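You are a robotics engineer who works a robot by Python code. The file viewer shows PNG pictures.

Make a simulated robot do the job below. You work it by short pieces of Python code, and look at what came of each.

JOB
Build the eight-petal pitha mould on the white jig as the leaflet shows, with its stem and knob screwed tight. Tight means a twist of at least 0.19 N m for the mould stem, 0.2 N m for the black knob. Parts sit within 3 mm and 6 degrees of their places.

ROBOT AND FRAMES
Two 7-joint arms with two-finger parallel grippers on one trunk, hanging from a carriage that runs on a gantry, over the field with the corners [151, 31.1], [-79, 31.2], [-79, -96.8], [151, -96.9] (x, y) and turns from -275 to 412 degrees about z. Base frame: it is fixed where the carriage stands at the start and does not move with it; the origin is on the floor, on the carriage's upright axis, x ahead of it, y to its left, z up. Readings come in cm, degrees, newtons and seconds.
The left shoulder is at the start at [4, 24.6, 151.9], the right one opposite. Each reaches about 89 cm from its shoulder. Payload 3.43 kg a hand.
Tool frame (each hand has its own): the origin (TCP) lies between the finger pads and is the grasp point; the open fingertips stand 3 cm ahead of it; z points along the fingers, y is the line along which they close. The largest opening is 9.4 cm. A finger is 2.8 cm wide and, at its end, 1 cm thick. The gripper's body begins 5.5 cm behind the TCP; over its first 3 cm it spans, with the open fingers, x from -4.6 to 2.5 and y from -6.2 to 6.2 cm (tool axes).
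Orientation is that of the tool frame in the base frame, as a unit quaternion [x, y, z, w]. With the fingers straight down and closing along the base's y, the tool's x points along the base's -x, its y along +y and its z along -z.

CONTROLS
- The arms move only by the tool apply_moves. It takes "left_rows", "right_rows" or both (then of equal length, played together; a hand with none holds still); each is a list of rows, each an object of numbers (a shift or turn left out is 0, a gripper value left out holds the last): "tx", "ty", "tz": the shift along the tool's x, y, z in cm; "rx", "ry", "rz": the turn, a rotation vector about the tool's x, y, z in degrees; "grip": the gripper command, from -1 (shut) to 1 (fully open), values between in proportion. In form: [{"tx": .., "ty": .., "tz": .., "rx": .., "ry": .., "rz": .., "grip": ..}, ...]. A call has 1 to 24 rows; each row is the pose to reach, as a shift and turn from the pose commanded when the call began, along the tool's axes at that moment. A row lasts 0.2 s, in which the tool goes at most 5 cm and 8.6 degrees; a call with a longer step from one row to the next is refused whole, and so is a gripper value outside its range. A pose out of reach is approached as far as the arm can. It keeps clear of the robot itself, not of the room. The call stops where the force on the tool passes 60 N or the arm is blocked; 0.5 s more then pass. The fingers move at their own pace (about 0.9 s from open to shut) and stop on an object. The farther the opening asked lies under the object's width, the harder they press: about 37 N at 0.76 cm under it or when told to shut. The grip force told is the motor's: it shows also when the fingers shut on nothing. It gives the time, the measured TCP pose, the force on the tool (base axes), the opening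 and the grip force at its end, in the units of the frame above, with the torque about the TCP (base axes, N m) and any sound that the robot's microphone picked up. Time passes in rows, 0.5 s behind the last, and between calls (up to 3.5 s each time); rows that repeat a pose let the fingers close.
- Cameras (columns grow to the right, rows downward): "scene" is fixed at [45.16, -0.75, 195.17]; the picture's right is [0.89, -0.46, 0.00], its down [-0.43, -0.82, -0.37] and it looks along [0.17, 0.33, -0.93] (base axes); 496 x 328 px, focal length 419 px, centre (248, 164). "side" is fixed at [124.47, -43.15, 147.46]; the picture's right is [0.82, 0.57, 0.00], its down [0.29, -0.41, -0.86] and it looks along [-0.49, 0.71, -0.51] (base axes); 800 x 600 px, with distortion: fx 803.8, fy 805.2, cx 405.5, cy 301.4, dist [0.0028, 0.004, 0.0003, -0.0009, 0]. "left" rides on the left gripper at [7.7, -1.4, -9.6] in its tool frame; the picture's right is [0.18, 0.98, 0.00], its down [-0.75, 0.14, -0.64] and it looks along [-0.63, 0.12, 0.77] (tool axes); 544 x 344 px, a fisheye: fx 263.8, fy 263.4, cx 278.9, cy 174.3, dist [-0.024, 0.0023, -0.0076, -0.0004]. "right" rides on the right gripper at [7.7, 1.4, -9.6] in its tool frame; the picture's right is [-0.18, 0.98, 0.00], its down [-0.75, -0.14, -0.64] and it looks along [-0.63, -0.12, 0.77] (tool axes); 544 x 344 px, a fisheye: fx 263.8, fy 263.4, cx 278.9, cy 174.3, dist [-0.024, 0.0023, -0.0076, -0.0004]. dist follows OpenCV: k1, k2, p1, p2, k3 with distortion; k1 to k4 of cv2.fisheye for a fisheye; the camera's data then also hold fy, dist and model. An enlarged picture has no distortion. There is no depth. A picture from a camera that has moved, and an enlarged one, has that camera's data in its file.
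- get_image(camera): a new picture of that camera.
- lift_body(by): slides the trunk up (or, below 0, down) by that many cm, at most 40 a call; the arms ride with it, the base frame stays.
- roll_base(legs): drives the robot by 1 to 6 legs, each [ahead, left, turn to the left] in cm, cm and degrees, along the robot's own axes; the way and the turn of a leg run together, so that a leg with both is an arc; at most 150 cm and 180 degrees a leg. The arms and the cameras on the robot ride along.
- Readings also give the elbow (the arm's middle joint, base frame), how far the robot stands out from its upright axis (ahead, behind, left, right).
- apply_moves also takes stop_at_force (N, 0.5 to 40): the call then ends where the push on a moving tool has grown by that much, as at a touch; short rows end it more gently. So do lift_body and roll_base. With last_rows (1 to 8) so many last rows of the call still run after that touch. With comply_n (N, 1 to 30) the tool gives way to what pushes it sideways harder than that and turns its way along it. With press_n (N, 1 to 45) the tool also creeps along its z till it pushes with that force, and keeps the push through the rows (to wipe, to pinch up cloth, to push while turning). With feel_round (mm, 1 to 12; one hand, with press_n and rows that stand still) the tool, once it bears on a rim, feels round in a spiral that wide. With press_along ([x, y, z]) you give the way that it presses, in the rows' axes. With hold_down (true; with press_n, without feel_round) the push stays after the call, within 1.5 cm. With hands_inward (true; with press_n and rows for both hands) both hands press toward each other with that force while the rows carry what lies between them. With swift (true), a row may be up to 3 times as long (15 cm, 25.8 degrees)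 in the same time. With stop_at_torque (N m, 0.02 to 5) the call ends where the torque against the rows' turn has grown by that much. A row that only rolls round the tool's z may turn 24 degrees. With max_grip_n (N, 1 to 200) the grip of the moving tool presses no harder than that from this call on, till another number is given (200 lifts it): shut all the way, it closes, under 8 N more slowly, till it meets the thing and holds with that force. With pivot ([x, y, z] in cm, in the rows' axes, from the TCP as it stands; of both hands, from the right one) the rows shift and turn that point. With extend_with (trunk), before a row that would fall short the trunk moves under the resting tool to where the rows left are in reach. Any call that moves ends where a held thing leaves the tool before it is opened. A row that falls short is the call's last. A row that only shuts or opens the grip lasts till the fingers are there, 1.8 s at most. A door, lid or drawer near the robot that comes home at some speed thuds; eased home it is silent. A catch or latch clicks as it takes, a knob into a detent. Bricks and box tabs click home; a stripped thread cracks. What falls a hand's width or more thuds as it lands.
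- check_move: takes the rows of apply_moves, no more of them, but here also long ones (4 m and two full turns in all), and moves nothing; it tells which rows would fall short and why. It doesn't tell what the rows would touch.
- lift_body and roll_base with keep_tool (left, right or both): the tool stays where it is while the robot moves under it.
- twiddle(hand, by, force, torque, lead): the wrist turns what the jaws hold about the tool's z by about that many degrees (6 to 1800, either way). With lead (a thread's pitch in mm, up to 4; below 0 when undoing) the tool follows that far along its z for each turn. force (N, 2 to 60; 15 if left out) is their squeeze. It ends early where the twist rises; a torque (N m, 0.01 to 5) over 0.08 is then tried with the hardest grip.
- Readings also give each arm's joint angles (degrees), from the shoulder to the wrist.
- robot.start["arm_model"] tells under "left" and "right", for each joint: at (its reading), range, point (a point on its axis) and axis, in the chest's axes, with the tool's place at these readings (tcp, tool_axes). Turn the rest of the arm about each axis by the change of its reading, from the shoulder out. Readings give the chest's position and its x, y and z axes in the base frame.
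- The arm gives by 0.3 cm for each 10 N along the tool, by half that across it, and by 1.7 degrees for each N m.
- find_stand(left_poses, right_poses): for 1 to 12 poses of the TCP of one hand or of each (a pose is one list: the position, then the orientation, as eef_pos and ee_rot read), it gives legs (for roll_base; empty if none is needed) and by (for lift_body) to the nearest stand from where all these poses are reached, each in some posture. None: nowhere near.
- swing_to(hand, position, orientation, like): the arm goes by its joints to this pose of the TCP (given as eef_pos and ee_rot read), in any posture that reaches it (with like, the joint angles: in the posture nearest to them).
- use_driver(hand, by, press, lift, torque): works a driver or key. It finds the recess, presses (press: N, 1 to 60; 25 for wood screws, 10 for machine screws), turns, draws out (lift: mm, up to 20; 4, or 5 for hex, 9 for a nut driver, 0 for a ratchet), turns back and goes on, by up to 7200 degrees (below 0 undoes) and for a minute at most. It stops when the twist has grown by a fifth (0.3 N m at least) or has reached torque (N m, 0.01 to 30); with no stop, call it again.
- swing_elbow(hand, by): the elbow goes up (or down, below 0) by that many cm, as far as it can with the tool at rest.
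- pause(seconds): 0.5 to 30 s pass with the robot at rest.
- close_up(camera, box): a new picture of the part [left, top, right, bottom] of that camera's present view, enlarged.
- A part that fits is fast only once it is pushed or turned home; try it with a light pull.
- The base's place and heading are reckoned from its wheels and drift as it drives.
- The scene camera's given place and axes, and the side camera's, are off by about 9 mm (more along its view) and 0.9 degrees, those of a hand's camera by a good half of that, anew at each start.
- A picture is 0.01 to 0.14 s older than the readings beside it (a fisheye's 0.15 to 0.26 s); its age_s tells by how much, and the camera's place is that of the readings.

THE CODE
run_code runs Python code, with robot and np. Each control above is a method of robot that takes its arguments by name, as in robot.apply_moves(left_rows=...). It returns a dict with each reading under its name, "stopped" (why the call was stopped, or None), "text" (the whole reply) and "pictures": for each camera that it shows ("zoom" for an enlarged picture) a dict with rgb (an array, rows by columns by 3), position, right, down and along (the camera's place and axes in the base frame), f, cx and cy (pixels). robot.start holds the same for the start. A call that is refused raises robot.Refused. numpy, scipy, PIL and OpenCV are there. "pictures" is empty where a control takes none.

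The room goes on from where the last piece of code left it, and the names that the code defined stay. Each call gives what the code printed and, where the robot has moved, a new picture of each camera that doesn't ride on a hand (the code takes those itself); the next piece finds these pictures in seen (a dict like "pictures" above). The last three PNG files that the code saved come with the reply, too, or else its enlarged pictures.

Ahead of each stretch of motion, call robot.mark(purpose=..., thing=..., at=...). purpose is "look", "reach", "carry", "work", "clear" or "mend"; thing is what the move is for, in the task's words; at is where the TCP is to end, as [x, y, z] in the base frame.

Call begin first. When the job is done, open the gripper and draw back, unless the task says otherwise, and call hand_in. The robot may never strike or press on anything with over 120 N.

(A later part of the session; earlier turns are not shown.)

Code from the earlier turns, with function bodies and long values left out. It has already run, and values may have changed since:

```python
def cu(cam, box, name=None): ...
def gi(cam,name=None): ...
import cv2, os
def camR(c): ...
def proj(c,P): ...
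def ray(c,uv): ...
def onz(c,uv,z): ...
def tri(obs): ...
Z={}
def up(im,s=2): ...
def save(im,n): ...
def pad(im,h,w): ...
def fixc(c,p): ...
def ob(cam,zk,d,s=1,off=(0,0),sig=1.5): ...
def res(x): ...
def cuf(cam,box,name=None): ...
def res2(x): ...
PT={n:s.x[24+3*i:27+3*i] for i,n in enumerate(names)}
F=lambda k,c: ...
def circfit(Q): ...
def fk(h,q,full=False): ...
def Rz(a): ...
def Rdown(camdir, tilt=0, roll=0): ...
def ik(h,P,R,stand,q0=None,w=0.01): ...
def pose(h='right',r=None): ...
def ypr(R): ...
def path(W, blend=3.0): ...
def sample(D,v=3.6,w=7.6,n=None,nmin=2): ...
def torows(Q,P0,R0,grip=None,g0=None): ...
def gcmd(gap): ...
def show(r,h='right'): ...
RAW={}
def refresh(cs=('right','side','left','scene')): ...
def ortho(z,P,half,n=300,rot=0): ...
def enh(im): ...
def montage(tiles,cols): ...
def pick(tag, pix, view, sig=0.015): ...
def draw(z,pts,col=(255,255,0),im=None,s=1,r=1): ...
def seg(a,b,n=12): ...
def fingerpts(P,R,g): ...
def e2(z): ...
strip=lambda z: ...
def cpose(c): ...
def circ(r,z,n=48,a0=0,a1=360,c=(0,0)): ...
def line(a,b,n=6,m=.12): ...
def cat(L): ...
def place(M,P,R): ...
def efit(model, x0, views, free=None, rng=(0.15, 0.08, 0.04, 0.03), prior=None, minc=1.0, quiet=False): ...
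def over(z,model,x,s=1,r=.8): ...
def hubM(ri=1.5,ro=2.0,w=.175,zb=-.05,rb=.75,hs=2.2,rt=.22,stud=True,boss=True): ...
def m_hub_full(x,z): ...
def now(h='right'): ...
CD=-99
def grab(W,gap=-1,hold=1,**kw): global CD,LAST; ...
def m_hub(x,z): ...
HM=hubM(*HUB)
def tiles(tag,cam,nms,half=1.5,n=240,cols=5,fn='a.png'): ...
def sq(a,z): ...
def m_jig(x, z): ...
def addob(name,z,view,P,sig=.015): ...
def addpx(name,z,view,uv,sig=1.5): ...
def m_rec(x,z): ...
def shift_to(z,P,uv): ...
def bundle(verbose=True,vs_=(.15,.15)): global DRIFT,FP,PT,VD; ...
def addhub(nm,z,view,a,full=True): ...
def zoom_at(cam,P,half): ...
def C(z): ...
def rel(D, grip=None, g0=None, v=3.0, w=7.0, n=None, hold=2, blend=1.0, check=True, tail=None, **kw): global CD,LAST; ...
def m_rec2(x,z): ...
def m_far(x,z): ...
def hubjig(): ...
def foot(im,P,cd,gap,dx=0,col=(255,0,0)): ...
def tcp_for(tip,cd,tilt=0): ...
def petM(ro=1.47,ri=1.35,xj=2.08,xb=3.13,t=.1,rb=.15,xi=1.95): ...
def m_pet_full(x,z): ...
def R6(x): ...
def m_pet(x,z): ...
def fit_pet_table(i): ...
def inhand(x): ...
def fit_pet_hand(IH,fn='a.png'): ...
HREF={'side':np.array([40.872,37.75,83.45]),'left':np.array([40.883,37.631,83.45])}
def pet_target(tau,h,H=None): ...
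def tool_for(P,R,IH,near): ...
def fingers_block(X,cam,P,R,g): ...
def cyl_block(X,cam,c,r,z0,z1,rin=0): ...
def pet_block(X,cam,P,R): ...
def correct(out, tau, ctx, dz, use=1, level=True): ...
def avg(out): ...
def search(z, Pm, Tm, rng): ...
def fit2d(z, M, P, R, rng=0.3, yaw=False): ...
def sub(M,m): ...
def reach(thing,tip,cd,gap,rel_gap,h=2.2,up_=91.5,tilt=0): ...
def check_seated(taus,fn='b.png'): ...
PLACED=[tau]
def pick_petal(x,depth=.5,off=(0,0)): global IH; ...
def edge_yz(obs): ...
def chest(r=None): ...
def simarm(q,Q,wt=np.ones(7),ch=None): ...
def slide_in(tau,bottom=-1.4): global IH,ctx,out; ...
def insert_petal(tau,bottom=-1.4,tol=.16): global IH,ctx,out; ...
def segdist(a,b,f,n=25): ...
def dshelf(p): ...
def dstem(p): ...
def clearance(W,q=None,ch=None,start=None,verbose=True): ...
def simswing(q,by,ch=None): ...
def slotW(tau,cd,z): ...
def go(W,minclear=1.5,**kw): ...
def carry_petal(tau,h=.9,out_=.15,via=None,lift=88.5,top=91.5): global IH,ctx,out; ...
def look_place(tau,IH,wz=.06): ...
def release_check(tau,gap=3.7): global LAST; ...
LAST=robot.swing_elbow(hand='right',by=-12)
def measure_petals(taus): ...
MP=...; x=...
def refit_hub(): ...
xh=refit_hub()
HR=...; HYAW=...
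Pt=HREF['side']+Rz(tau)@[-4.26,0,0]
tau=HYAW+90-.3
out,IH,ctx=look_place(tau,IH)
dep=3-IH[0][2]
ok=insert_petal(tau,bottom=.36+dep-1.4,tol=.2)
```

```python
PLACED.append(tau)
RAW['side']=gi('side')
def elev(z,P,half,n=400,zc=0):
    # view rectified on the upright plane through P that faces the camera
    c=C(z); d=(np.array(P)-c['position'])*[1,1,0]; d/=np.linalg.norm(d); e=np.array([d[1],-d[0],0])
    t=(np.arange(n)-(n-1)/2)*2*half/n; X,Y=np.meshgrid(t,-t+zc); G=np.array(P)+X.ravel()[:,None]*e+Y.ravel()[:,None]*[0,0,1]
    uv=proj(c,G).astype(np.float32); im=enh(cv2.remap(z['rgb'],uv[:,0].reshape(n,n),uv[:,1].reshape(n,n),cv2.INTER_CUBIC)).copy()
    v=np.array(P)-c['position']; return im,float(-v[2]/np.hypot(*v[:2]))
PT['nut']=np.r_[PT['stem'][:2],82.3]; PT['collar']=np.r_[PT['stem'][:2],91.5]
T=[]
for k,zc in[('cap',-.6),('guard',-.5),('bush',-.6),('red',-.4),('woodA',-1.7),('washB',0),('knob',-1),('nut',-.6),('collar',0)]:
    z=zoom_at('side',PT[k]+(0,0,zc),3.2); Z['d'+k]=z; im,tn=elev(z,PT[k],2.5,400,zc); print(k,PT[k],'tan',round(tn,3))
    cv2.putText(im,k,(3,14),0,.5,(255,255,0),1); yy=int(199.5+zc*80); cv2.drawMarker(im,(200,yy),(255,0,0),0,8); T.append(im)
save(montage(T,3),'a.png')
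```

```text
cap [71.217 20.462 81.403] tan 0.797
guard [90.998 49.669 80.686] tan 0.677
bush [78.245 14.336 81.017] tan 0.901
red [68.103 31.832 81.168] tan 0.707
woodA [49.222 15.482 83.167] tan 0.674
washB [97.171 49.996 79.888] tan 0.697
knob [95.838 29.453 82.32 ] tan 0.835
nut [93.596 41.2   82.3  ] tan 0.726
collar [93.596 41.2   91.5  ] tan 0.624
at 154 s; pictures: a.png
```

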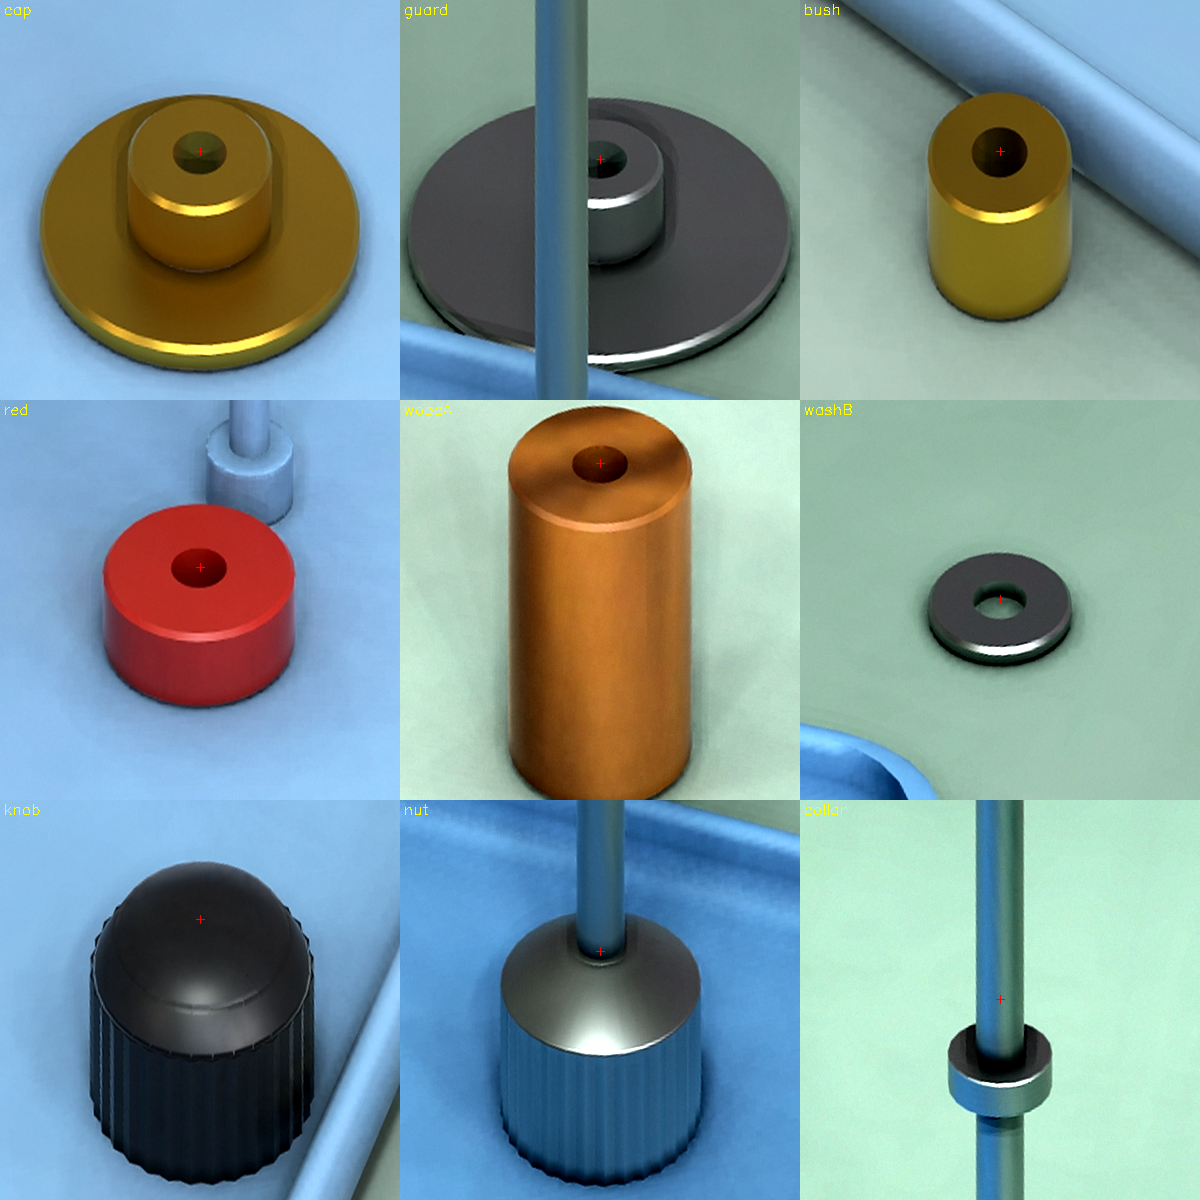

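```python
ROUND={'cap':[(.34,0,'f'),(.88,-.05,'far'),(1.98,-.85,'far'),(1.99,-1.11,'near')],
 'guard':[(.34,0,'f'),(.78,-.05,'far'),(2.38,-.83,'far'),(2.39,-1.0,'near')],
 'bush':[(.35,0,'f'),(.88,-.05,'far'),(.89,-1.3,'near')],
 'red':[(.35,0,'f'),(1.18,-.05,'far'),(1.19,-.86,'near')],
 'wood':[(.35,0,'f'),(1.13,-.05,'far'),(1.14,-3.46,'near')],
 'wash':[(.335,0,'f'),(.88,-.05,'far'),(.89,-.2,'near')]}
def roundM(kind,P,cam,sides=True):
    a=np.degrees(np.arctan2(*(cam-np.array(P))[1::-1])); L=[]; spec=ROUND[kind]
    for r,z,m in spec:
        n=int(np.clip(r*22,20,36))
        L.append(circ(r,z,28) if m=='f' else circ(r,z,n,a+180-78,a+180+78) if m=='far' else circ(r,z,n,a-72,a+72))
    r,z1,_=spec[-1]; z0=spec[-2][1]
    if sides and z0-z1>.5:
        D=np.linalg.norm((cam-np.array(P))[:2]); b=np.degrees(np.arccos(r/D))
        for s_ in(1,-1): p=Rz(a+s_*b)@[r+.01,0,0]; L.append(line(p+[0,0,z0-.05],p+[0,0,z1],int(np.clip((z0-z1)*6,5,14))))
    return cat(L)
def half_of(kind): return max(ROUND[kind][-1][0]+.5,-ROUND[kind][-1][1]/2+1.2,1.9)
def fit_round(cam,kind,P,R=np.eye(3),depth=True,rng=.4,block=True,off=np.zeros(3)):
    z=zoom_at(cam,P+R@[0,0,ROUND[kind][-1][1]/2],half_of(kind)+.3); cm=C(z)['position']; M=roundM(kind,P,cm)
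    Pc,Rc=cpose(RAW['right']); X=place(M,P,R)[0]
    if block: M=sub(M,~fingers_block(X,cm,Pc+off,Rc,LAST['right_finger_gap']))
    if len(M[0])<12: return None,None,z,z['rgb'],0
    P1,d,_,sc=fit2d(z,M,np.array(P,float),R,rng)
    if depth:
        M=roundM(kind,P1,cm); M=sub(M,~fingers_block(place(M,P1,R)[0],cm,Pc+off,Rc,LAST['right_finger_gap']))
        P1=efit(lambda x,z_:place(M,x,R),P1,[z],rng=(.06,.04,.03))
    return P1,d,z,draw(e2(z),place(M,P1,R)[0],r=.7),sc
P,R=now()
robot.mark(purpose='reach',thing='brass cap',at=[71.2,20.46,83.8])
r=go([[P[0],P[1],90,CD],[69.5,21.3,88.7,-60],[*PT['cap'][:2],PT['cap'][2]+4.6,-60]],grip=gcmd(3.0),g0=3)
RAW['right']=gi('right'); Pk,d,z,im,sc=fit_round('right','cap',PT['cap']+(0,0,.1)); save(im,'a.png')
MP=measure_petals(PLACED)
```

```text
forecast clear [ 4.2 17. ] q [ 36.  50. -92. 112. -54. -47. 118.]
t 156.8 P [71.14 20.26 85.97] ypr [-60.26  -0.12   0.2 ] F [1.2, -0.7, 0.3] T [-0.01, -0.02, 0.0] gap 3.03 gf 0.0 q [38.8, 49.2, -97.0, 112.3, -52.7, -46.5, 120.0] stopped: None
elbow [98.35, 22.81, 124.68] ["right joints allow a turn about the tool's z of: [60.0, -310.0]"]
fit [71.168 20.475 81.491] sd [0.003 0.008 0.016] n [106] med 0.3 inl 0.8
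slot -81 ring off (inward, lateral) [ 0.07 -0.01] yaw 0.4 score 2.34
slot 9 ring off (inward, lateral) [ 0.11 -0.09] yaw 0.9 score 2.58
slot 99 ring off (inward, lateral) [-0.05 -0.17] yaw 3.1 score 2.37
slot 189 ring off (inward, lateral) [-0.05  0.21] yaw -3.6 score 2.84
slot -36 ring off (inward, lateral) [ 0.05 -0.1 ] yaw 0.9 score 1.73
slot 54 ring off (inward, lateral) [ 0.02 -0.17] yaw 1.6 score 2.46
slot 234 ring off (inward, lateral) [0.09 0.11] yaw -1.2 score 2.47
slot 144 ring off (inward, lateral) [-0.05 -0.04] yaw -0.0 score 2.18
at 157 s; pictures: scene, side, a.png, b.png
```

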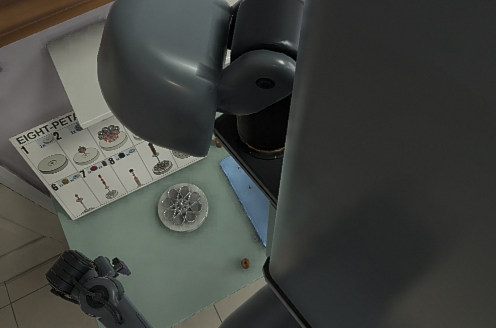

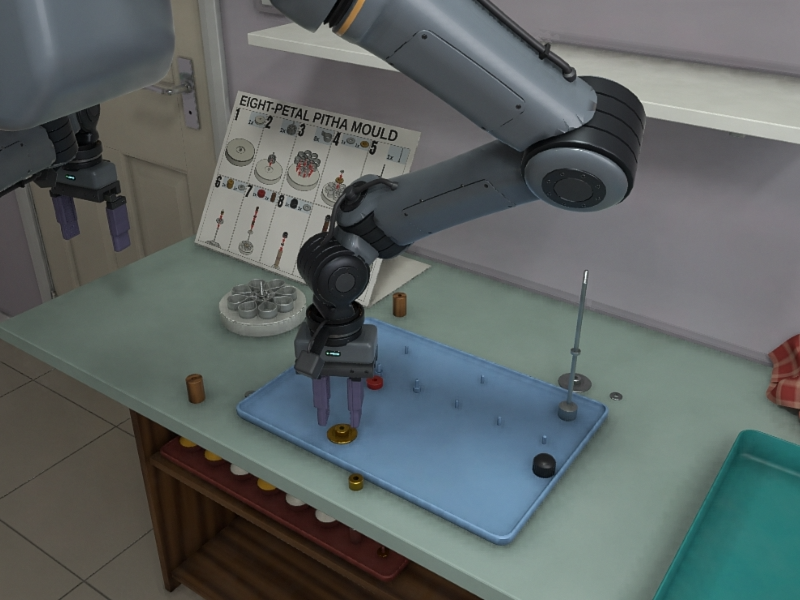

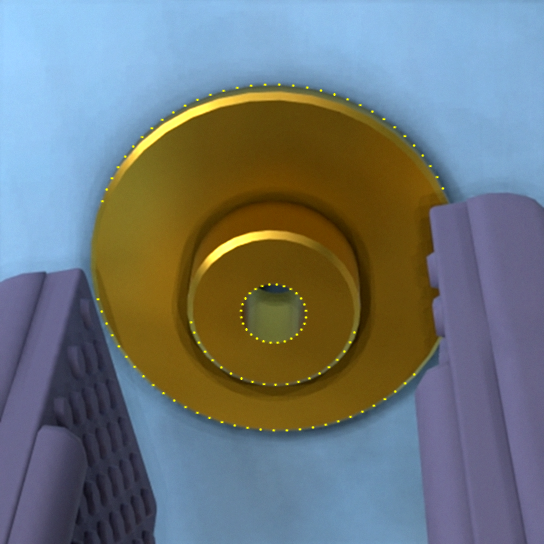

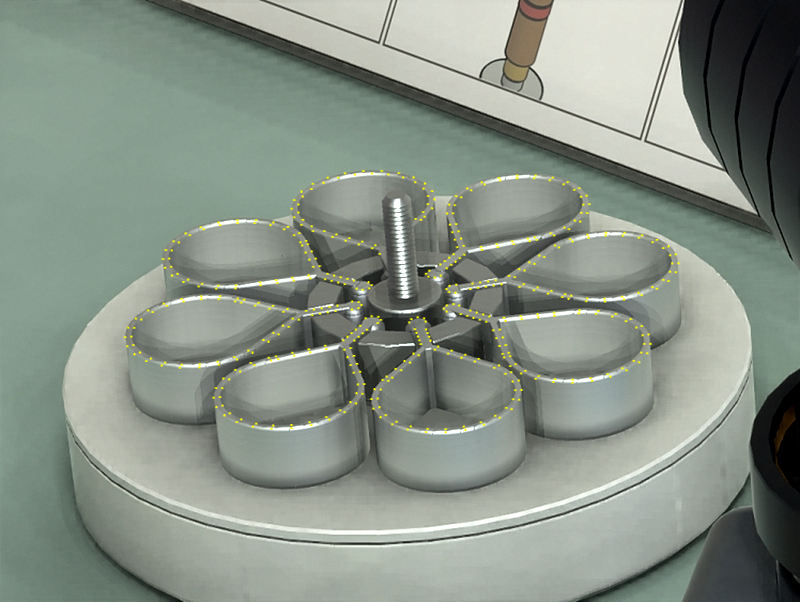

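```python
def pick_round(kind,Pk,depth,off=(0,0),force=20):
    global IHR
    Pc,Rc=cpose(RAW['right']); d=np.r_[Pk[:2]+off,Pk[2]-depth]-(Pc+3*Rc[:,2])
    rel([d],v=1.4,hold=1,tail=-1,max_grip_n=force)
    RAW['right']=gi('right'); Pc,Rc=cpose(RAW['right']); o=Rc.T@np.r_[off,0]
    P1,d,z,im,sc=fit_round('right',kind,Pc+Rc@[-o[0],0,3-depth]); IHR=Rc.T@(P1-Pc); print('in hand',IHR,'score',round(sc,2)); save(im,'c.png')
def height(kind): return -ROUND[kind][-1][1]+.04
def carry_round(kind,thing,target,cd,h=.8,lift=88.5,via=None,over_=2.,endz=None,**kw):
    # target: top of the stud or rod, in the arm's readings
    P,R=now(); y=ypr(R); y[0]+=360*round((CD-y[0])/360)
    T=np.array(target)+[0,0,h+height(kind)]-Rdown(cd)@IHR; u=(T-P)[:2]; u/=np.linalg.norm(u); print('to',T)
    robot.mark(purpose='carry',thing=thing,at=[float(T[0]),float(T[1]),float(endz or T[2]-3)])
    return go([[P[0],P[1],lift,*y]]+(via or [])+[[T[0]-u[0],T[1]-u[1],T[2]+over_,cd],[*T,cd]],blend=2.5,**kw)
JIGC=np.array([40.888,37.782,82.137])   # jig centre in the side camera's frame
def look_round_hub(kind,use_jig=True):
    refresh(('right','side','left')); Pc,Rc=cpose(RAW['right']); g=LAST['right_finger_gap']; Rp=Rc@Rdown(ypr(Rc)[0]).T
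    P,dr,z,im,sc=fit_round('right',kind,Pc+Rc@IHR,Rp,depth=False,rng=.15); ims=[im]
    jz=zoom_at('right',HR-(0,0,1.3),7.3); M=circ(6.99,0,90); J0=HR-[HREF['side'][0]-JIGC[0],HREF['side'][1]-JIGC[1],1.31]; X=place(M,J0,np.eye(3))[0]; cm=C(jz)['position']
    M=sub(M,~(fingers_block(X,cm,Pc,Rc,g)|cyl_block(X,cm,HR,5.8,HR[2]-1.2,HR[2]+.15))); J=fit2d(jz,M,J0,np.eye(3),.5)[0]
    J=efit(lambda x,z_:place(M,x,np.eye(3)),J,[jz],rng=(.1,.06,.05)); ims.append(draw(e2(jz),place(M,J,np.eye(3))[0],r=.8))
    H=J+(HR-J0); d0=P-H; rays=[(d0,dr,.03)]
    for cn in('side','left'):
        Pq,dd,z,im,sc=fit_round(cn,kind,HREF[cn]+d0,Rp,depth=False,rng=.25,off=HREF[cn]-H)
        if Pq is not None:
            print(' ',cn,'vs hand camera',Pq-HREF[cn]-d0,'score',round(sc,2))
            if sc>1.2: rays.append((Pq-HREF[cn],dd,.025))
        ims.append(im[29:573,128:672] if cn=='side' else im)
    A=np.outer(dr,dr)/.08**2; b=A@d0
    for p,d,s_ in rays: Mx=(np.eye(3)-np.outer(d,d))/s_**2; A=A+Mx; b=b+Mx@p
    d1=np.linalg.solve(A,b); f=lambda d:d+Rp@[0,0,-height(kind)]-[0,0,2.435]
    print('hole from stud top: hand',f(d0),'all',f(d1),'in hand',Rc.T@(P-Pc),'hub seen',H)
    save(np.vstack([np.hstack(ims[:2]),np.hstack(ims[2:])]),'a.png'); return f(d1)
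pick_round('cap',Pk,.52)
if 1.55<LAST['right_finger_gap']<1.9:
    if carry_round('cap','brass cap',HR+[0,0,2.435],-75,h=.9,over_=1.2): e=look_round_hub('cap')
```

```text
t 159.2 P [71.05 20.45 84.11] ypr [-60.26  -0.12   0.2 ] F [0.2, 0.6, -0.4] T [-0.02, -0.01, 0.03] gap 1.69 gf 18.0 q [37.5, 48.1, -97.6, 108.6, -48.7, -45.8, 116.1] stopped: None
["right joints allow a turn about the tool's z of: [230.0, -310.0]"]
fit [71.247 20.488 81.459] sd [0.003 0.009 0.016] n [72] med 0.34 inl 0.93
in hand [0.029 0.002 2.481] score 2.0
to [41.058 37.847 90.516]
forecast clear [ 1.3 17.2] q [ 56.  -4. -86.  53. -73. -30. 136.]
NOT MOVED
at 159 s; pictures: scene, side, c.png
```

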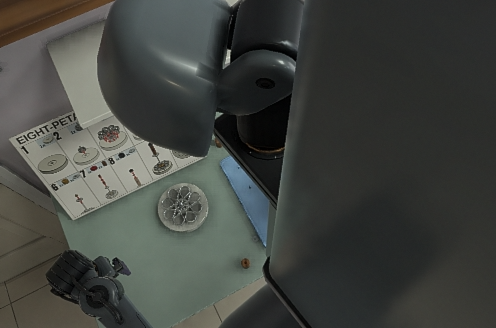

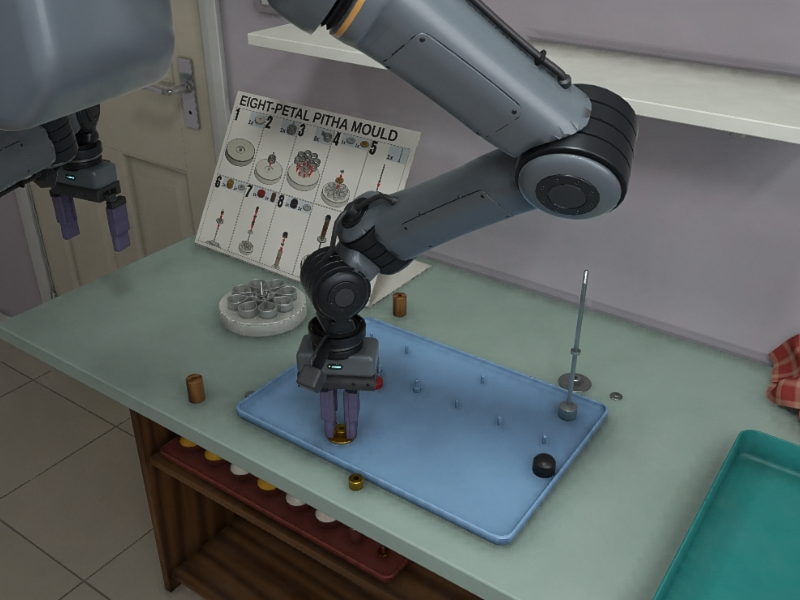

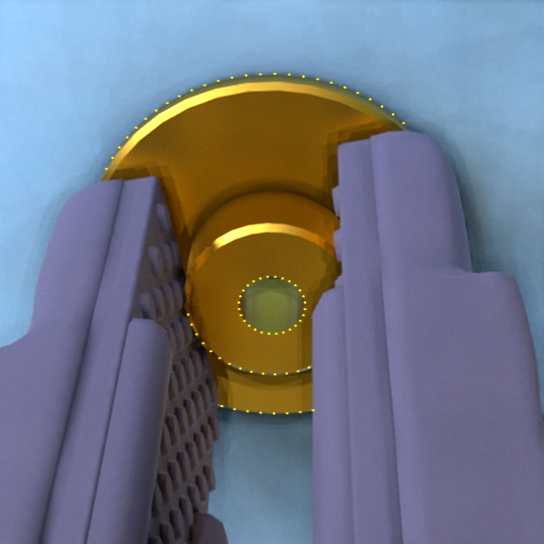

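```python
if carry_round('cap','brass cap',HR+[0,0,2.435],-75,h=.8,over_=.3,via=[[47,33,90.8,-72]]): e=look_round_hub('cap')
```

```text
to [41.058 37.847 90.416]
forecast clear [ 1.4 17.1] q [ 56.  -4. -86.  52. -72. -31. 136.]
NOT MOVED
at 159 s; pictures: none, as the robot has not moved
```

```python
if carry_round('cap','brass cap',HR+[0,0,2.435],-75,h=.8,over_=.4,via=[[47,33,90.9,-72]],minclear=1.0): e=look_round_hub('cap')
```

```text
to [41.058 37.847 90.416]
forecast clear [ 1.4 17.1] q [ 56.  -4. -86.  52. -72. -30. 136.]
t 162.5 P [40.85 37.84 90.66] ypr [-75.05  -0.32   0.04] F [0.3, 0.6, -0.7] T [0.03, 0.0, 0.01] gap 1.65 gf 17.8 q [56.7, -4.4, -87.8, 52.8, -71.7, -29.1, 137.4] stopped: None
elbow [67.34, 29.68, 125.71] ["right joints allow a turn about the tool's z of: [100.0, -350.0]"]
fit [41.171 37.764 82.299] sd [0.005 0.005 0.014] n [70] med 0.24 inl 1.0
  side vs hand camera [0.02  0.038 0.023] score 1.66
  left vs hand camera [0.073 0.156 0.242] score 2.99
hole from stud top: hand [-0.073  0.043  0.781] all [-0.028  0.087  0.911] in hand [0.028 0.001 2.48 ] hub seen [41.139 37.83  83.609]
at 163 s; pictures: scene, side, a.png
```

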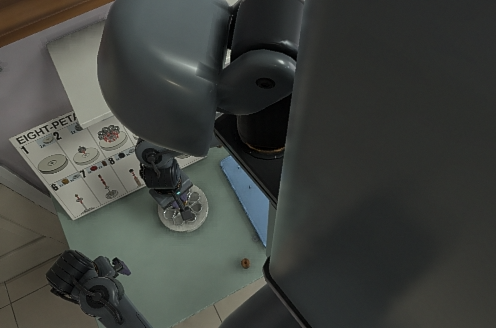

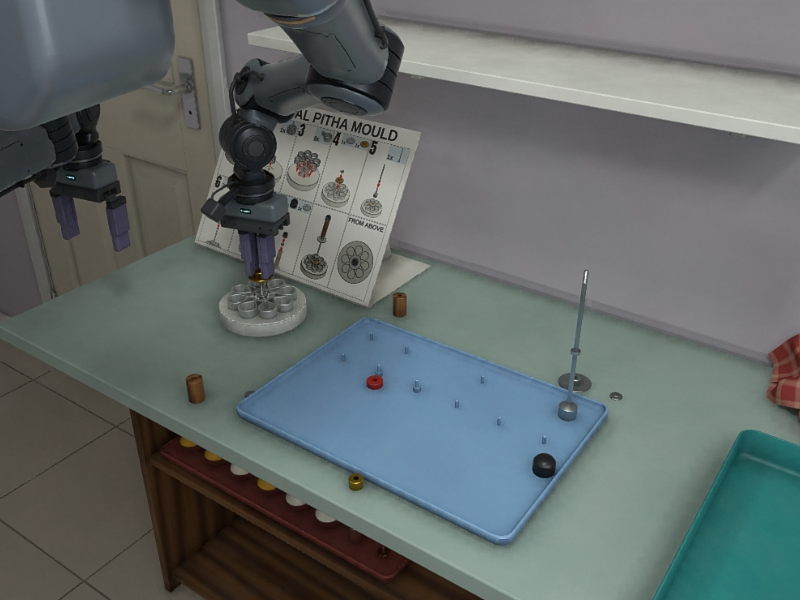

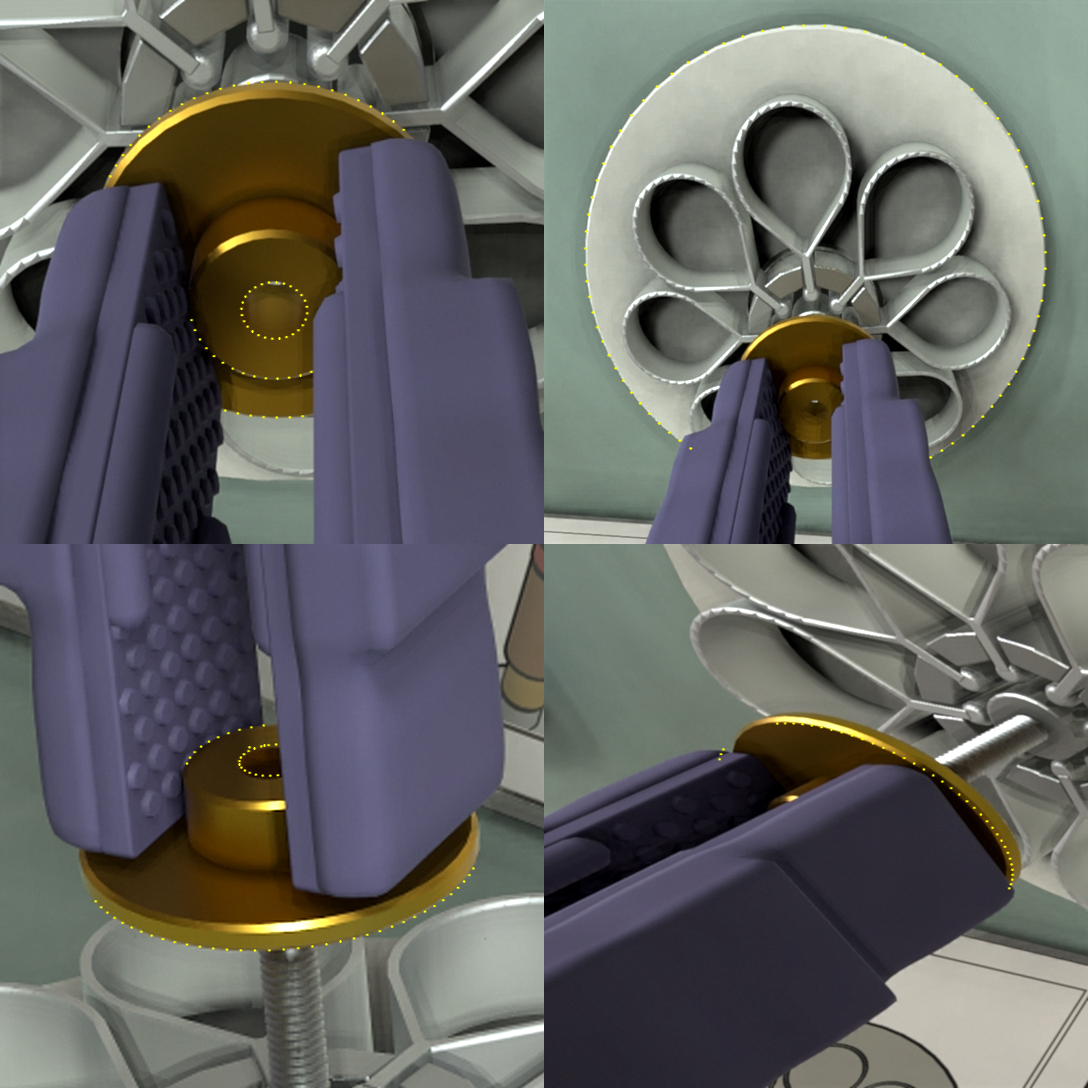

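```python
def fuse(rays,d0,dr,wz=.08):
    A=np.outer(dr,dr)/wz**2; b=A@d0
    for p,d,s_ in rays: Mx=(np.eye(3)-np.outer(d,d))/s_**2; A=A+Mx; b=b+Mx@p
    return np.linalg.solve(A,b)
def look_round_hub(kind):
    refresh(('right','side','left')); Pc,Rc=cpose(RAW['right']); g=LAST['right_finger_gap']; Rp=Rc@Rdown(ypr(Rc)[0]).T
    P,dr,z,im,sc=fit_round('right',kind,Pc+Rc@IHR,Rp,depth=False,rng=.15); ims=[im]
    jz=zoom_at('right',HR-(0,0,1.3),7.3); M=circ(6.99,0,90); J0=HR-[HREF['side'][0]-JIGC[0],HREF['side'][1]-JIGC[1],1.31]; X=place(M,J0,np.eye(3))[0]; cm=C(jz)['position']
    M=sub(M,~(fingers_block(X,cm,Pc,Rc,g)|cyl_block(X,cm,HR,5.8,HR[2]-1.2,HR[2]+.15))); J=fit2d(jz,M,J0,np.eye(3),.5)[0]
    J=efit(lambda x,z_:place(M,x,np.eye(3)),J,[jz],rng=(.1,.06,.05)); ims.append(draw(e2(jz),place(M,J,np.eye(3))[0],r=.8))
    H=J+(HR-J0); d0=P-H; rays=[(d0,dr,.03)]
    for cn in('side','left'):
        Pq,dd,z,im,sc=fit_round(cn,kind,HREF[cn]+d0,Rp,depth=False,rng=.12,off=HREF[cn]-H)
        if Pq is not None:
            print(' ',cn,'vs hand camera',Pq-HREF[cn]-d0,'score',round(sc,2))
            if sc>1.2 and np.linalg.norm(Pq-HREF[cn]-d0)<.14: rays.append((Pq-HREF[cn],dd,.03))
        ims.append(im[29:573,128:672] if cn=='side' else im)
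    d1=fuse(rays,d0,dr); f=lambda d:d+Rp@[0,0,-height(kind)]-[0,0,2.435]
    print('hole from stud top: hand',f(d0),'all',f(d1),'in hand',Rc.T@(P-Pc),'hub seen',H)
    save(np.vstack([np.hstack(ims[:2]),np.hstack(ims[2:])]),'a.png'); return f(d1)
e=look_round_hub('cap')
rel([[-e[0],-e[1],-(e[2]-.3),0]]); e=look_round_hub('cap')
```

```text
fit [41.171 37.763 82.298] sd [0.005 0.005 0.014] n [70] med 0.24 inl 1.0
  side vs hand camera [0.019 0.036 0.023] score 1.65
  left vs hand camera [0.034 0.023 0.06 ] score 2.64
hole from stud top: hand [-0.073  0.044  0.782] all [-0.05   0.053  0.821] in hand [0.028 0.    2.48 ] hub seen [41.139 37.83  83.608]
t 163.4 P [40.79 37.81 89.98] ypr [-75.05  -0.32   0.04] F [-1.5, 0.3, 0.0] T [-0.03, 0.02, 0.01] gap 1.65 gf 18.1 q [56.4, -4.7, -88.0, 52.0, -71.0, -29.0, 136.8] stopped: None
["right joints allow a turn about the tool's z of: [100.0, -350.0]"]
fit [41.134 37.673 82.323] sd [0.005 0.005 0.013] n [69] med 0.24 inl 1.0
  side vs hand camera [-0.044 -0.028  0.024] score 1.74
  left vs hand camera [ 0.038 -0.018  0.022] score 2.48
hole from stud top: hand [-0.072  0.077  0.306] all [-0.075  0.032  0.355] in hand [0.028 0.    2.48 ] hub seen [41.103 37.739 83.633]
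at 163 s; pictures: scene, side, a.png
```

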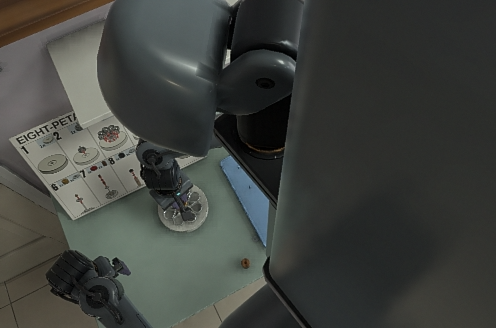

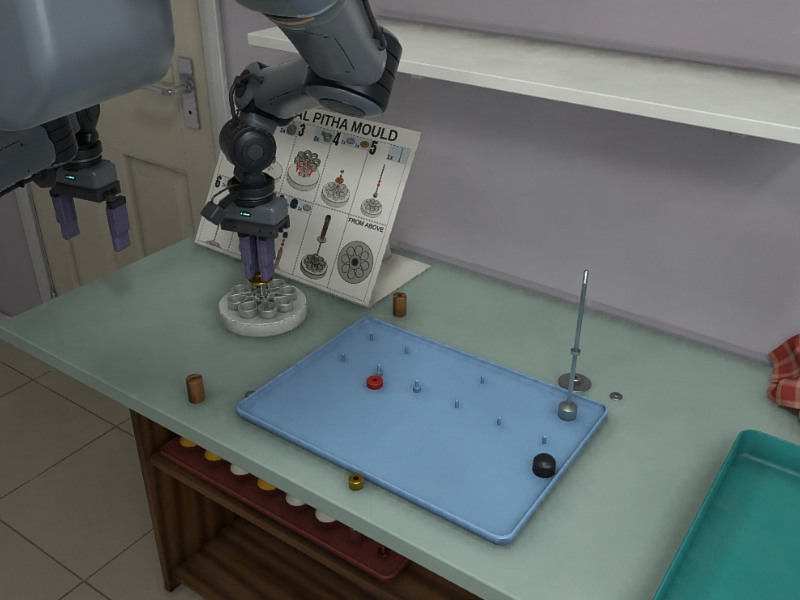

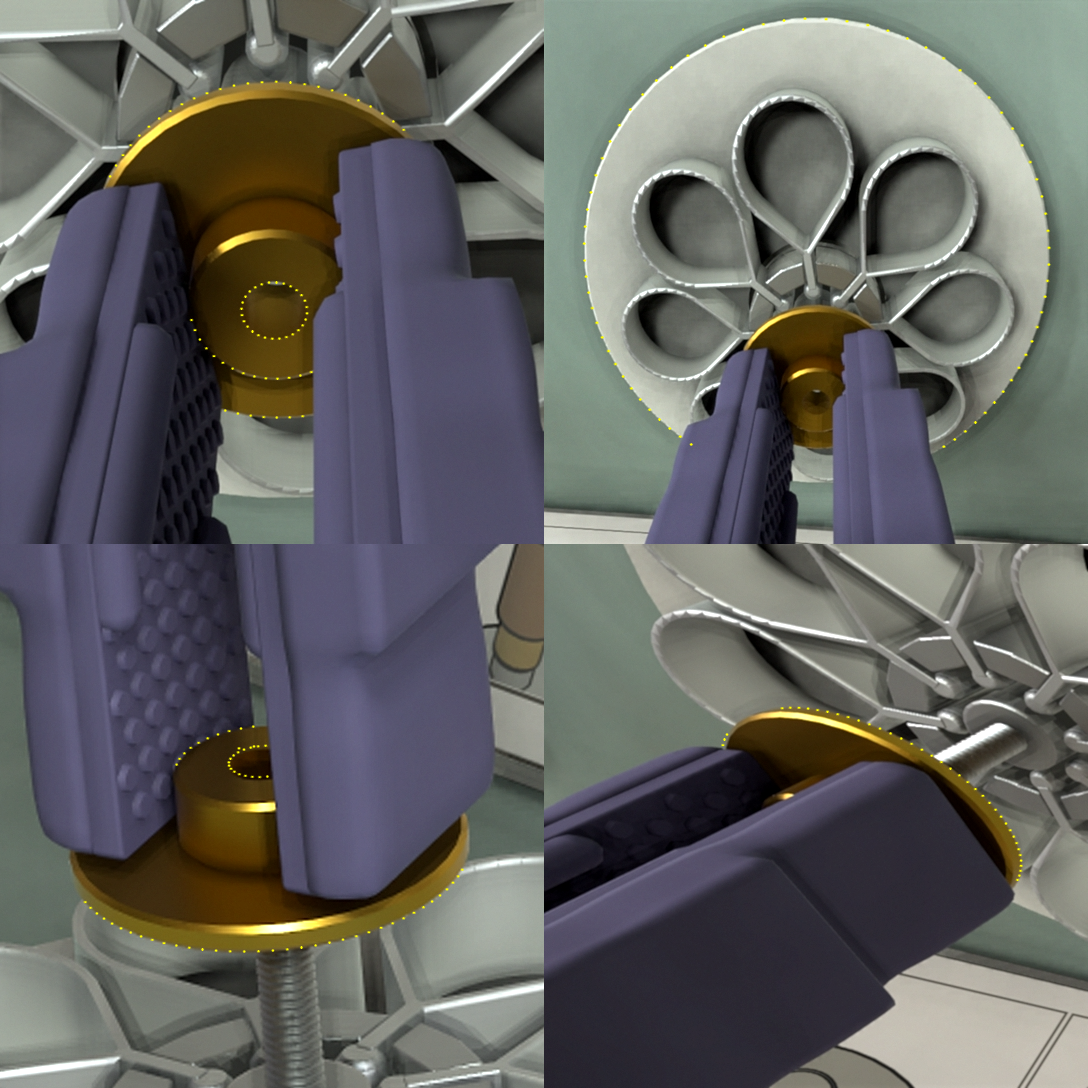

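```python
rel([[.09,-.04,-.08,0],[.10,-.04,-(e[2]+2.33+.12),0]],v=.36,blend=.05,stop_at_force=4); e=look_round_hub('cap')
```

```text
t 166.2 P [41.04 37.68 87.43] ypr [-74.89  -0.32   0.04] F [-0.6, 0.3, 0.5] T [0.01, 0.01, -0.02] gap 1.6 gf 18.1 q [54.5, -6.2, -89.5, 46.9, -66.7, -28.3, 132.5] stopped: stopped in row 11 (right hand): the force on the tool changed by as much as was asked; the commanded pose now lies on the row's line, as far along as the tool got
["right joints allow a turn about the tool's z of: [110.0, -340.0]", "stopped in row 11 (right hand): the force on the tool changed by as much as was asked; the commanded pose now lies on the row's line, as far along as the tool got"]
fit [41.169 37.693 82.382] sd [0.005 0.006 0.012] n [64] med 0.23 inl 0.98
  side vs hand camera [-0.025 -0.023  0.003] score 1.67
  left vs hand camera [-0.073 -0.009 -0.076] score 2.31
hole from stud top: hand [ 0.089  0.039 -2.333] all [ 0.047  0.046 -2.378] in hand [-0.004  0.     2.462] hub seen [41.137 37.76  83.692]
at 166 s; pictures: scene, side, a.png
```

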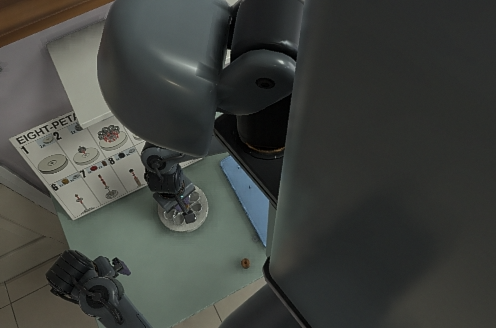

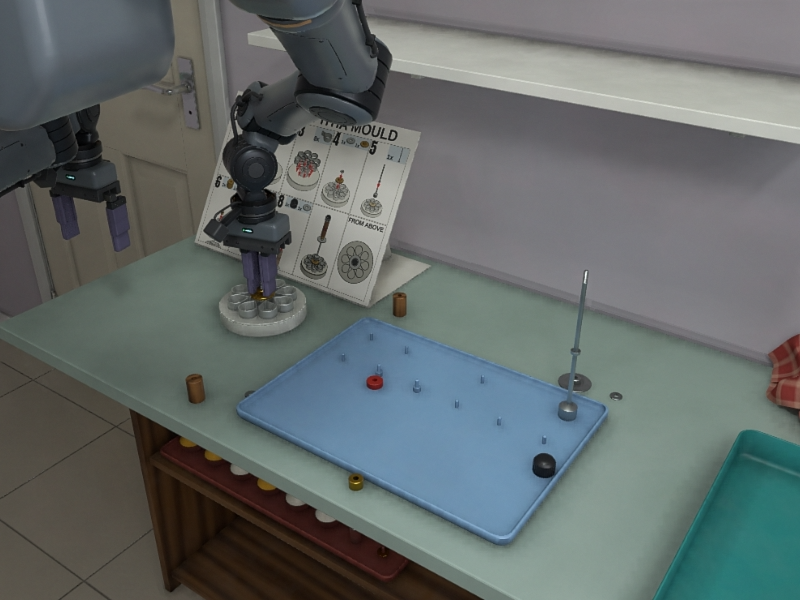

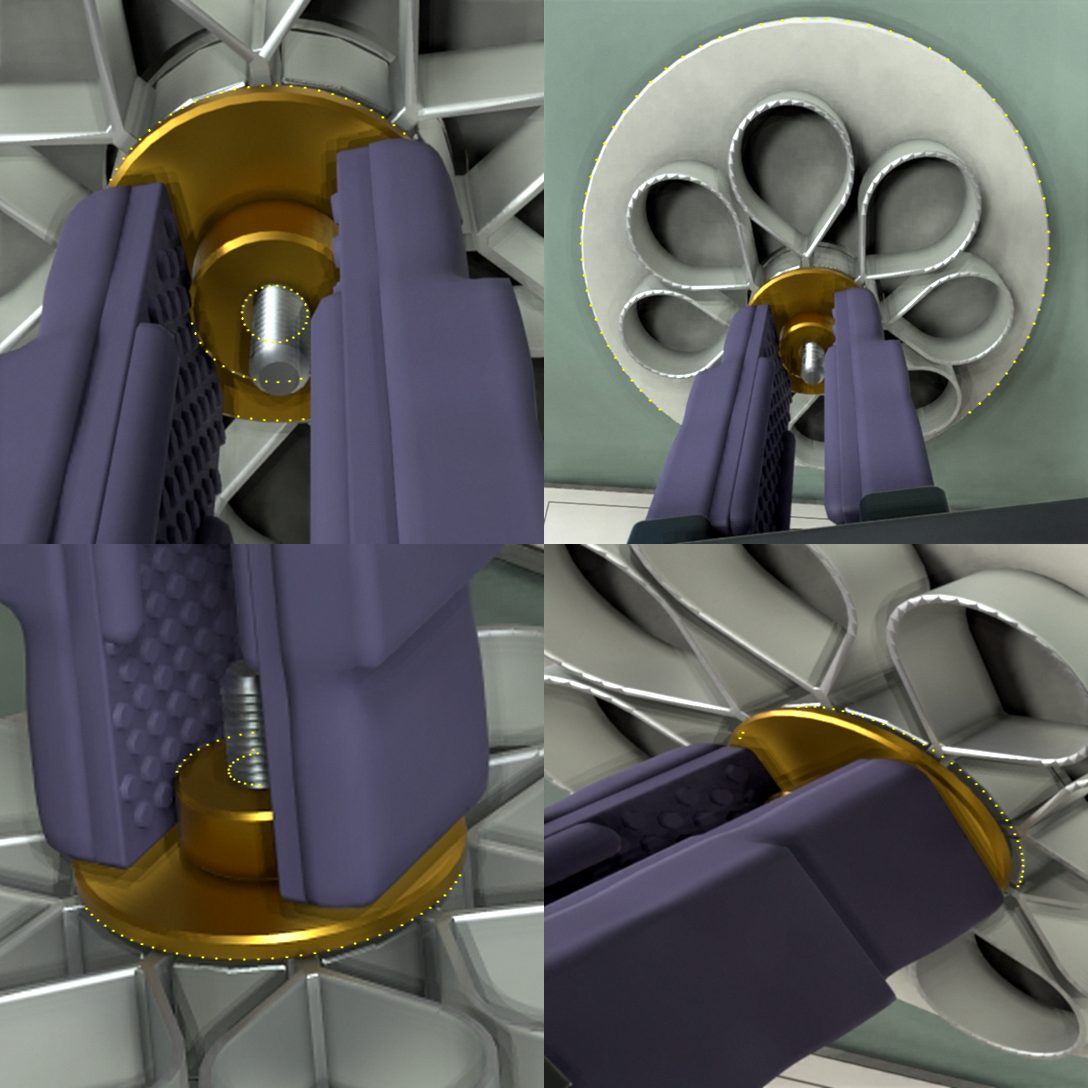

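```python
P,R=now(); w=PT['washA']
robot.mark(purpose='reach',thing='washer',at=[54.2,20.46,82.7])
r=go([[P[0],P[1],90.2,CD],[52.5,22.5,88.5,-5],[w[0]-.55,w[1],w[2]+5,0]],pre=gcmd(2.7),grip=gcmd(3.0),g0=3,minclear=1.0)
RAW['right']=gi('right'); Pk,d,z,im,sc=fit_round('right','wash',w+(.1,0,.1))
zz=zoom_at('right',w+(.5,0,.3),3.5); o=enh(ortho(zz,np.r_[Pk[:2],Pk[2]+.7],3,544)).copy()
for k in range(-2,3): cv2.line(o,(272+int(k*90.7),0),(272+int(k*90.7),14),(255,255,0),1)
save(np.hstack([im,o]),'a.png'); print(cpose(RAW['right'])[0])
RAW['side']=gi('side'); RAW['left']=gi('left'); zs=zoom_at('side',HREF['side']+(0,0,1),3.2); zl=zoom_at('left',HREF['left']+(0,0,1),3.2)
def studM(): return circ(.2,2.435,24)
ST={}
for z_ in(zs,zl):
    ST[z_['cam']]=fit2d(z_,studM(),HREF[z_['cam']],np.eye(3),.2); print(ST[z_['cam']][0]-HREF[z_['cam']])
dH=fuse([(ST[k][0]-HREF[k],ST[k][1],.02) for k in ST],np.zeros(3),np.array([0,0,1.]),.02); print('stud moved',dH)
save(np.hstack([draw(e2(zs),place(studM(),ST['side'][0],np.eye(3))[0])[29:573],draw(e2(zl),place(studM(),ST['left'][0],np.eye(3))[0])]),'b.png')
```

```text
forecast clear [ 2.2 19.7] q [  53.   15. -111.   95.  -61.  -38.   88.]
t 170.2 P [54.15 20.41 84.97] ypr [0.23 0.34 0.11] F [-0.5, -0.6, 0.5] T [-0.02, 0.0, -0.01] gap 3.01 gf 0.0 q [53.0, 15.1, -111.0, 95.2, -61.7, -38.2, 87.6] stopped: None
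elbow [79.08, 30.37, 122.86] ["right joints allow a turn about the tool's z of: [290.0, -280.0]"]
fit [55.067 20.452 80.205] sd [0.025 0.007 0.051] n [55] med 0.69 inl 0.78
[54.28  20.456 85.002]
[0.072 0.19  0.152]
[-0.094  0.004 -0.098]
stud moved [-0.023  0.159 -0.017]
at 170 s; pictures: scene, side, a.png, b.png
```

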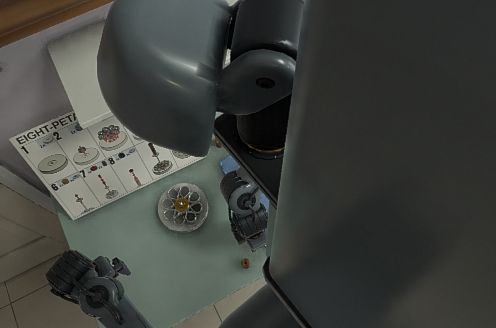

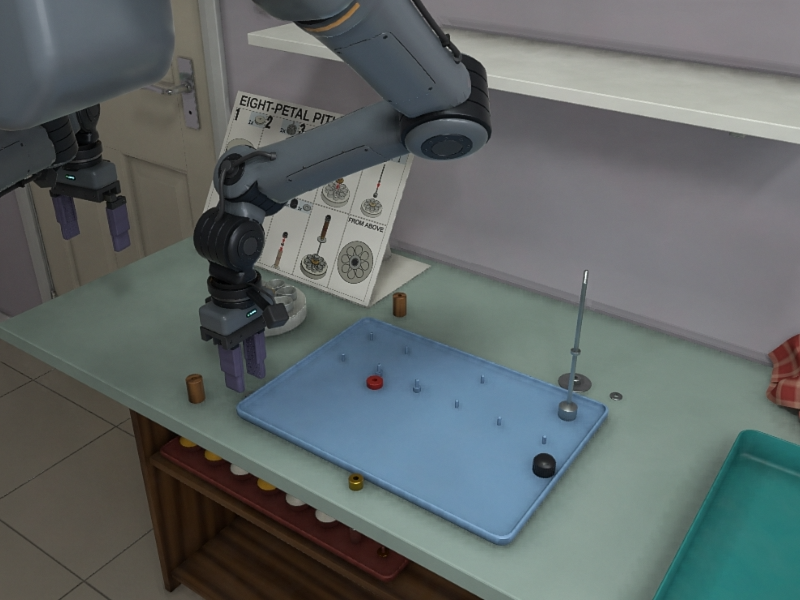

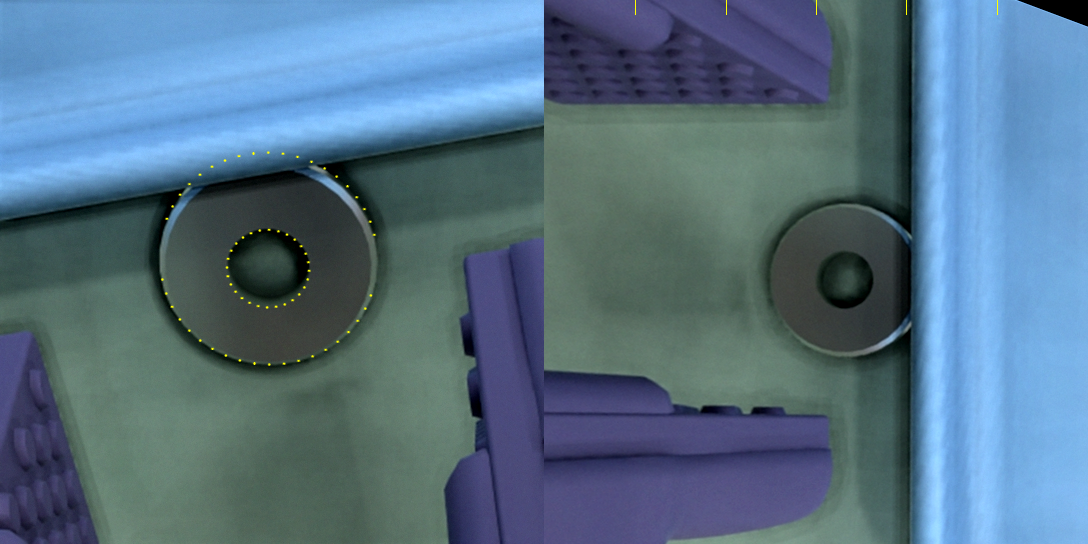

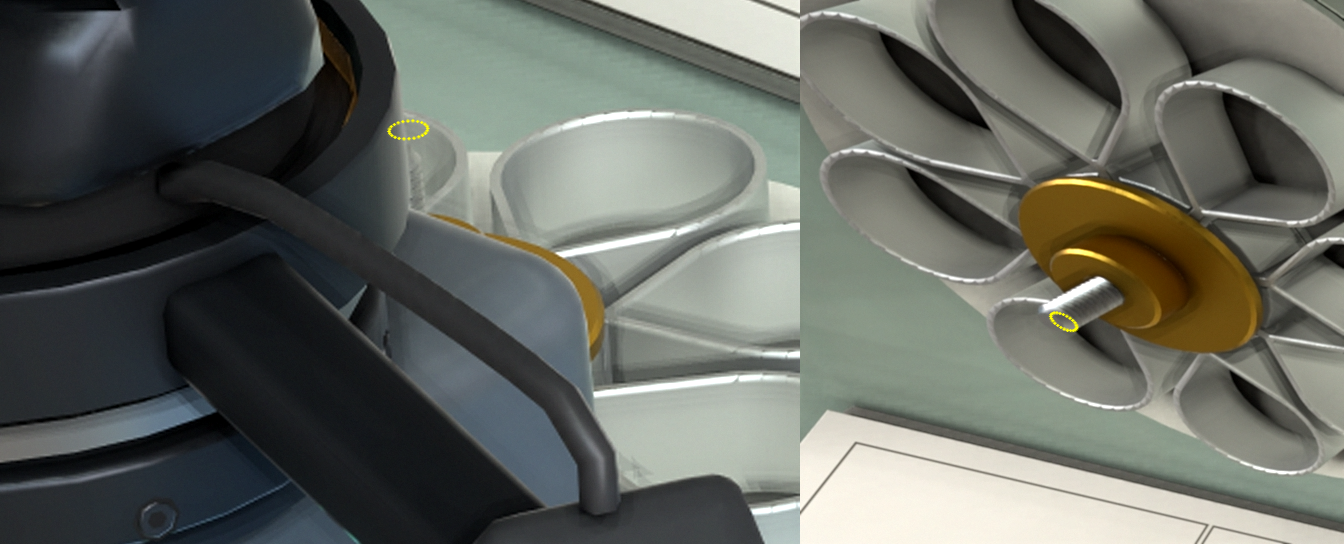

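```python
Pc,Rc=cpose(RAW['right'])
rel([[.1,Pk[1]-Pc[1],-1.0,0],[.1,Pk[1]-Pc[1],-2.55,0]],v=.4,hold=1,blend=.3,stop_at_force=2.5)
RAW['right']=gi('right'); Pc,Rc=cpose(RAW['right']); print(Pc)
Pw,d,z,im,sc=fit_round('right','wash',Pc+Rc@[.55,0,2.75],depth=False); print(Rc.T@(Pw-Pc))
RAW['side']=gi('side'); zs=zoom_at('side',Pc+[0,0,-2.5],3.5); save(np.hstack([im,enh(zs['rgb'])[29:573]]),'a.png')
```

```text
t 172.3 P [54.35 20.42 83.01] ypr [ 0.11  0.34 -0.  ] F [0.6, -1.1, 0.2] T [-0.03, -0.01, 0.0] gap 3.01 gf 0.1 q [51.4, 14.8, -111.9, 91.6, -57.9, -38.1, 83.8] stopped: stopped in row 8 (right hand): the force on the tool changed by as much as was asked; the commanded pose now lies on the row's line, as far along as the tool got
["right joints allow a turn about the tool's z of: [280.0, -280.0]", "stopped in row 8 (right hand): the force on the tool changed by as much as was asked; the commanded pose now lies on the row's line, as far along as the tool got"]
[54.43  20.483 82.929]
[ 0.565 -0.018  2.755]
at 172 s; pictures: scene, side, a.png
```

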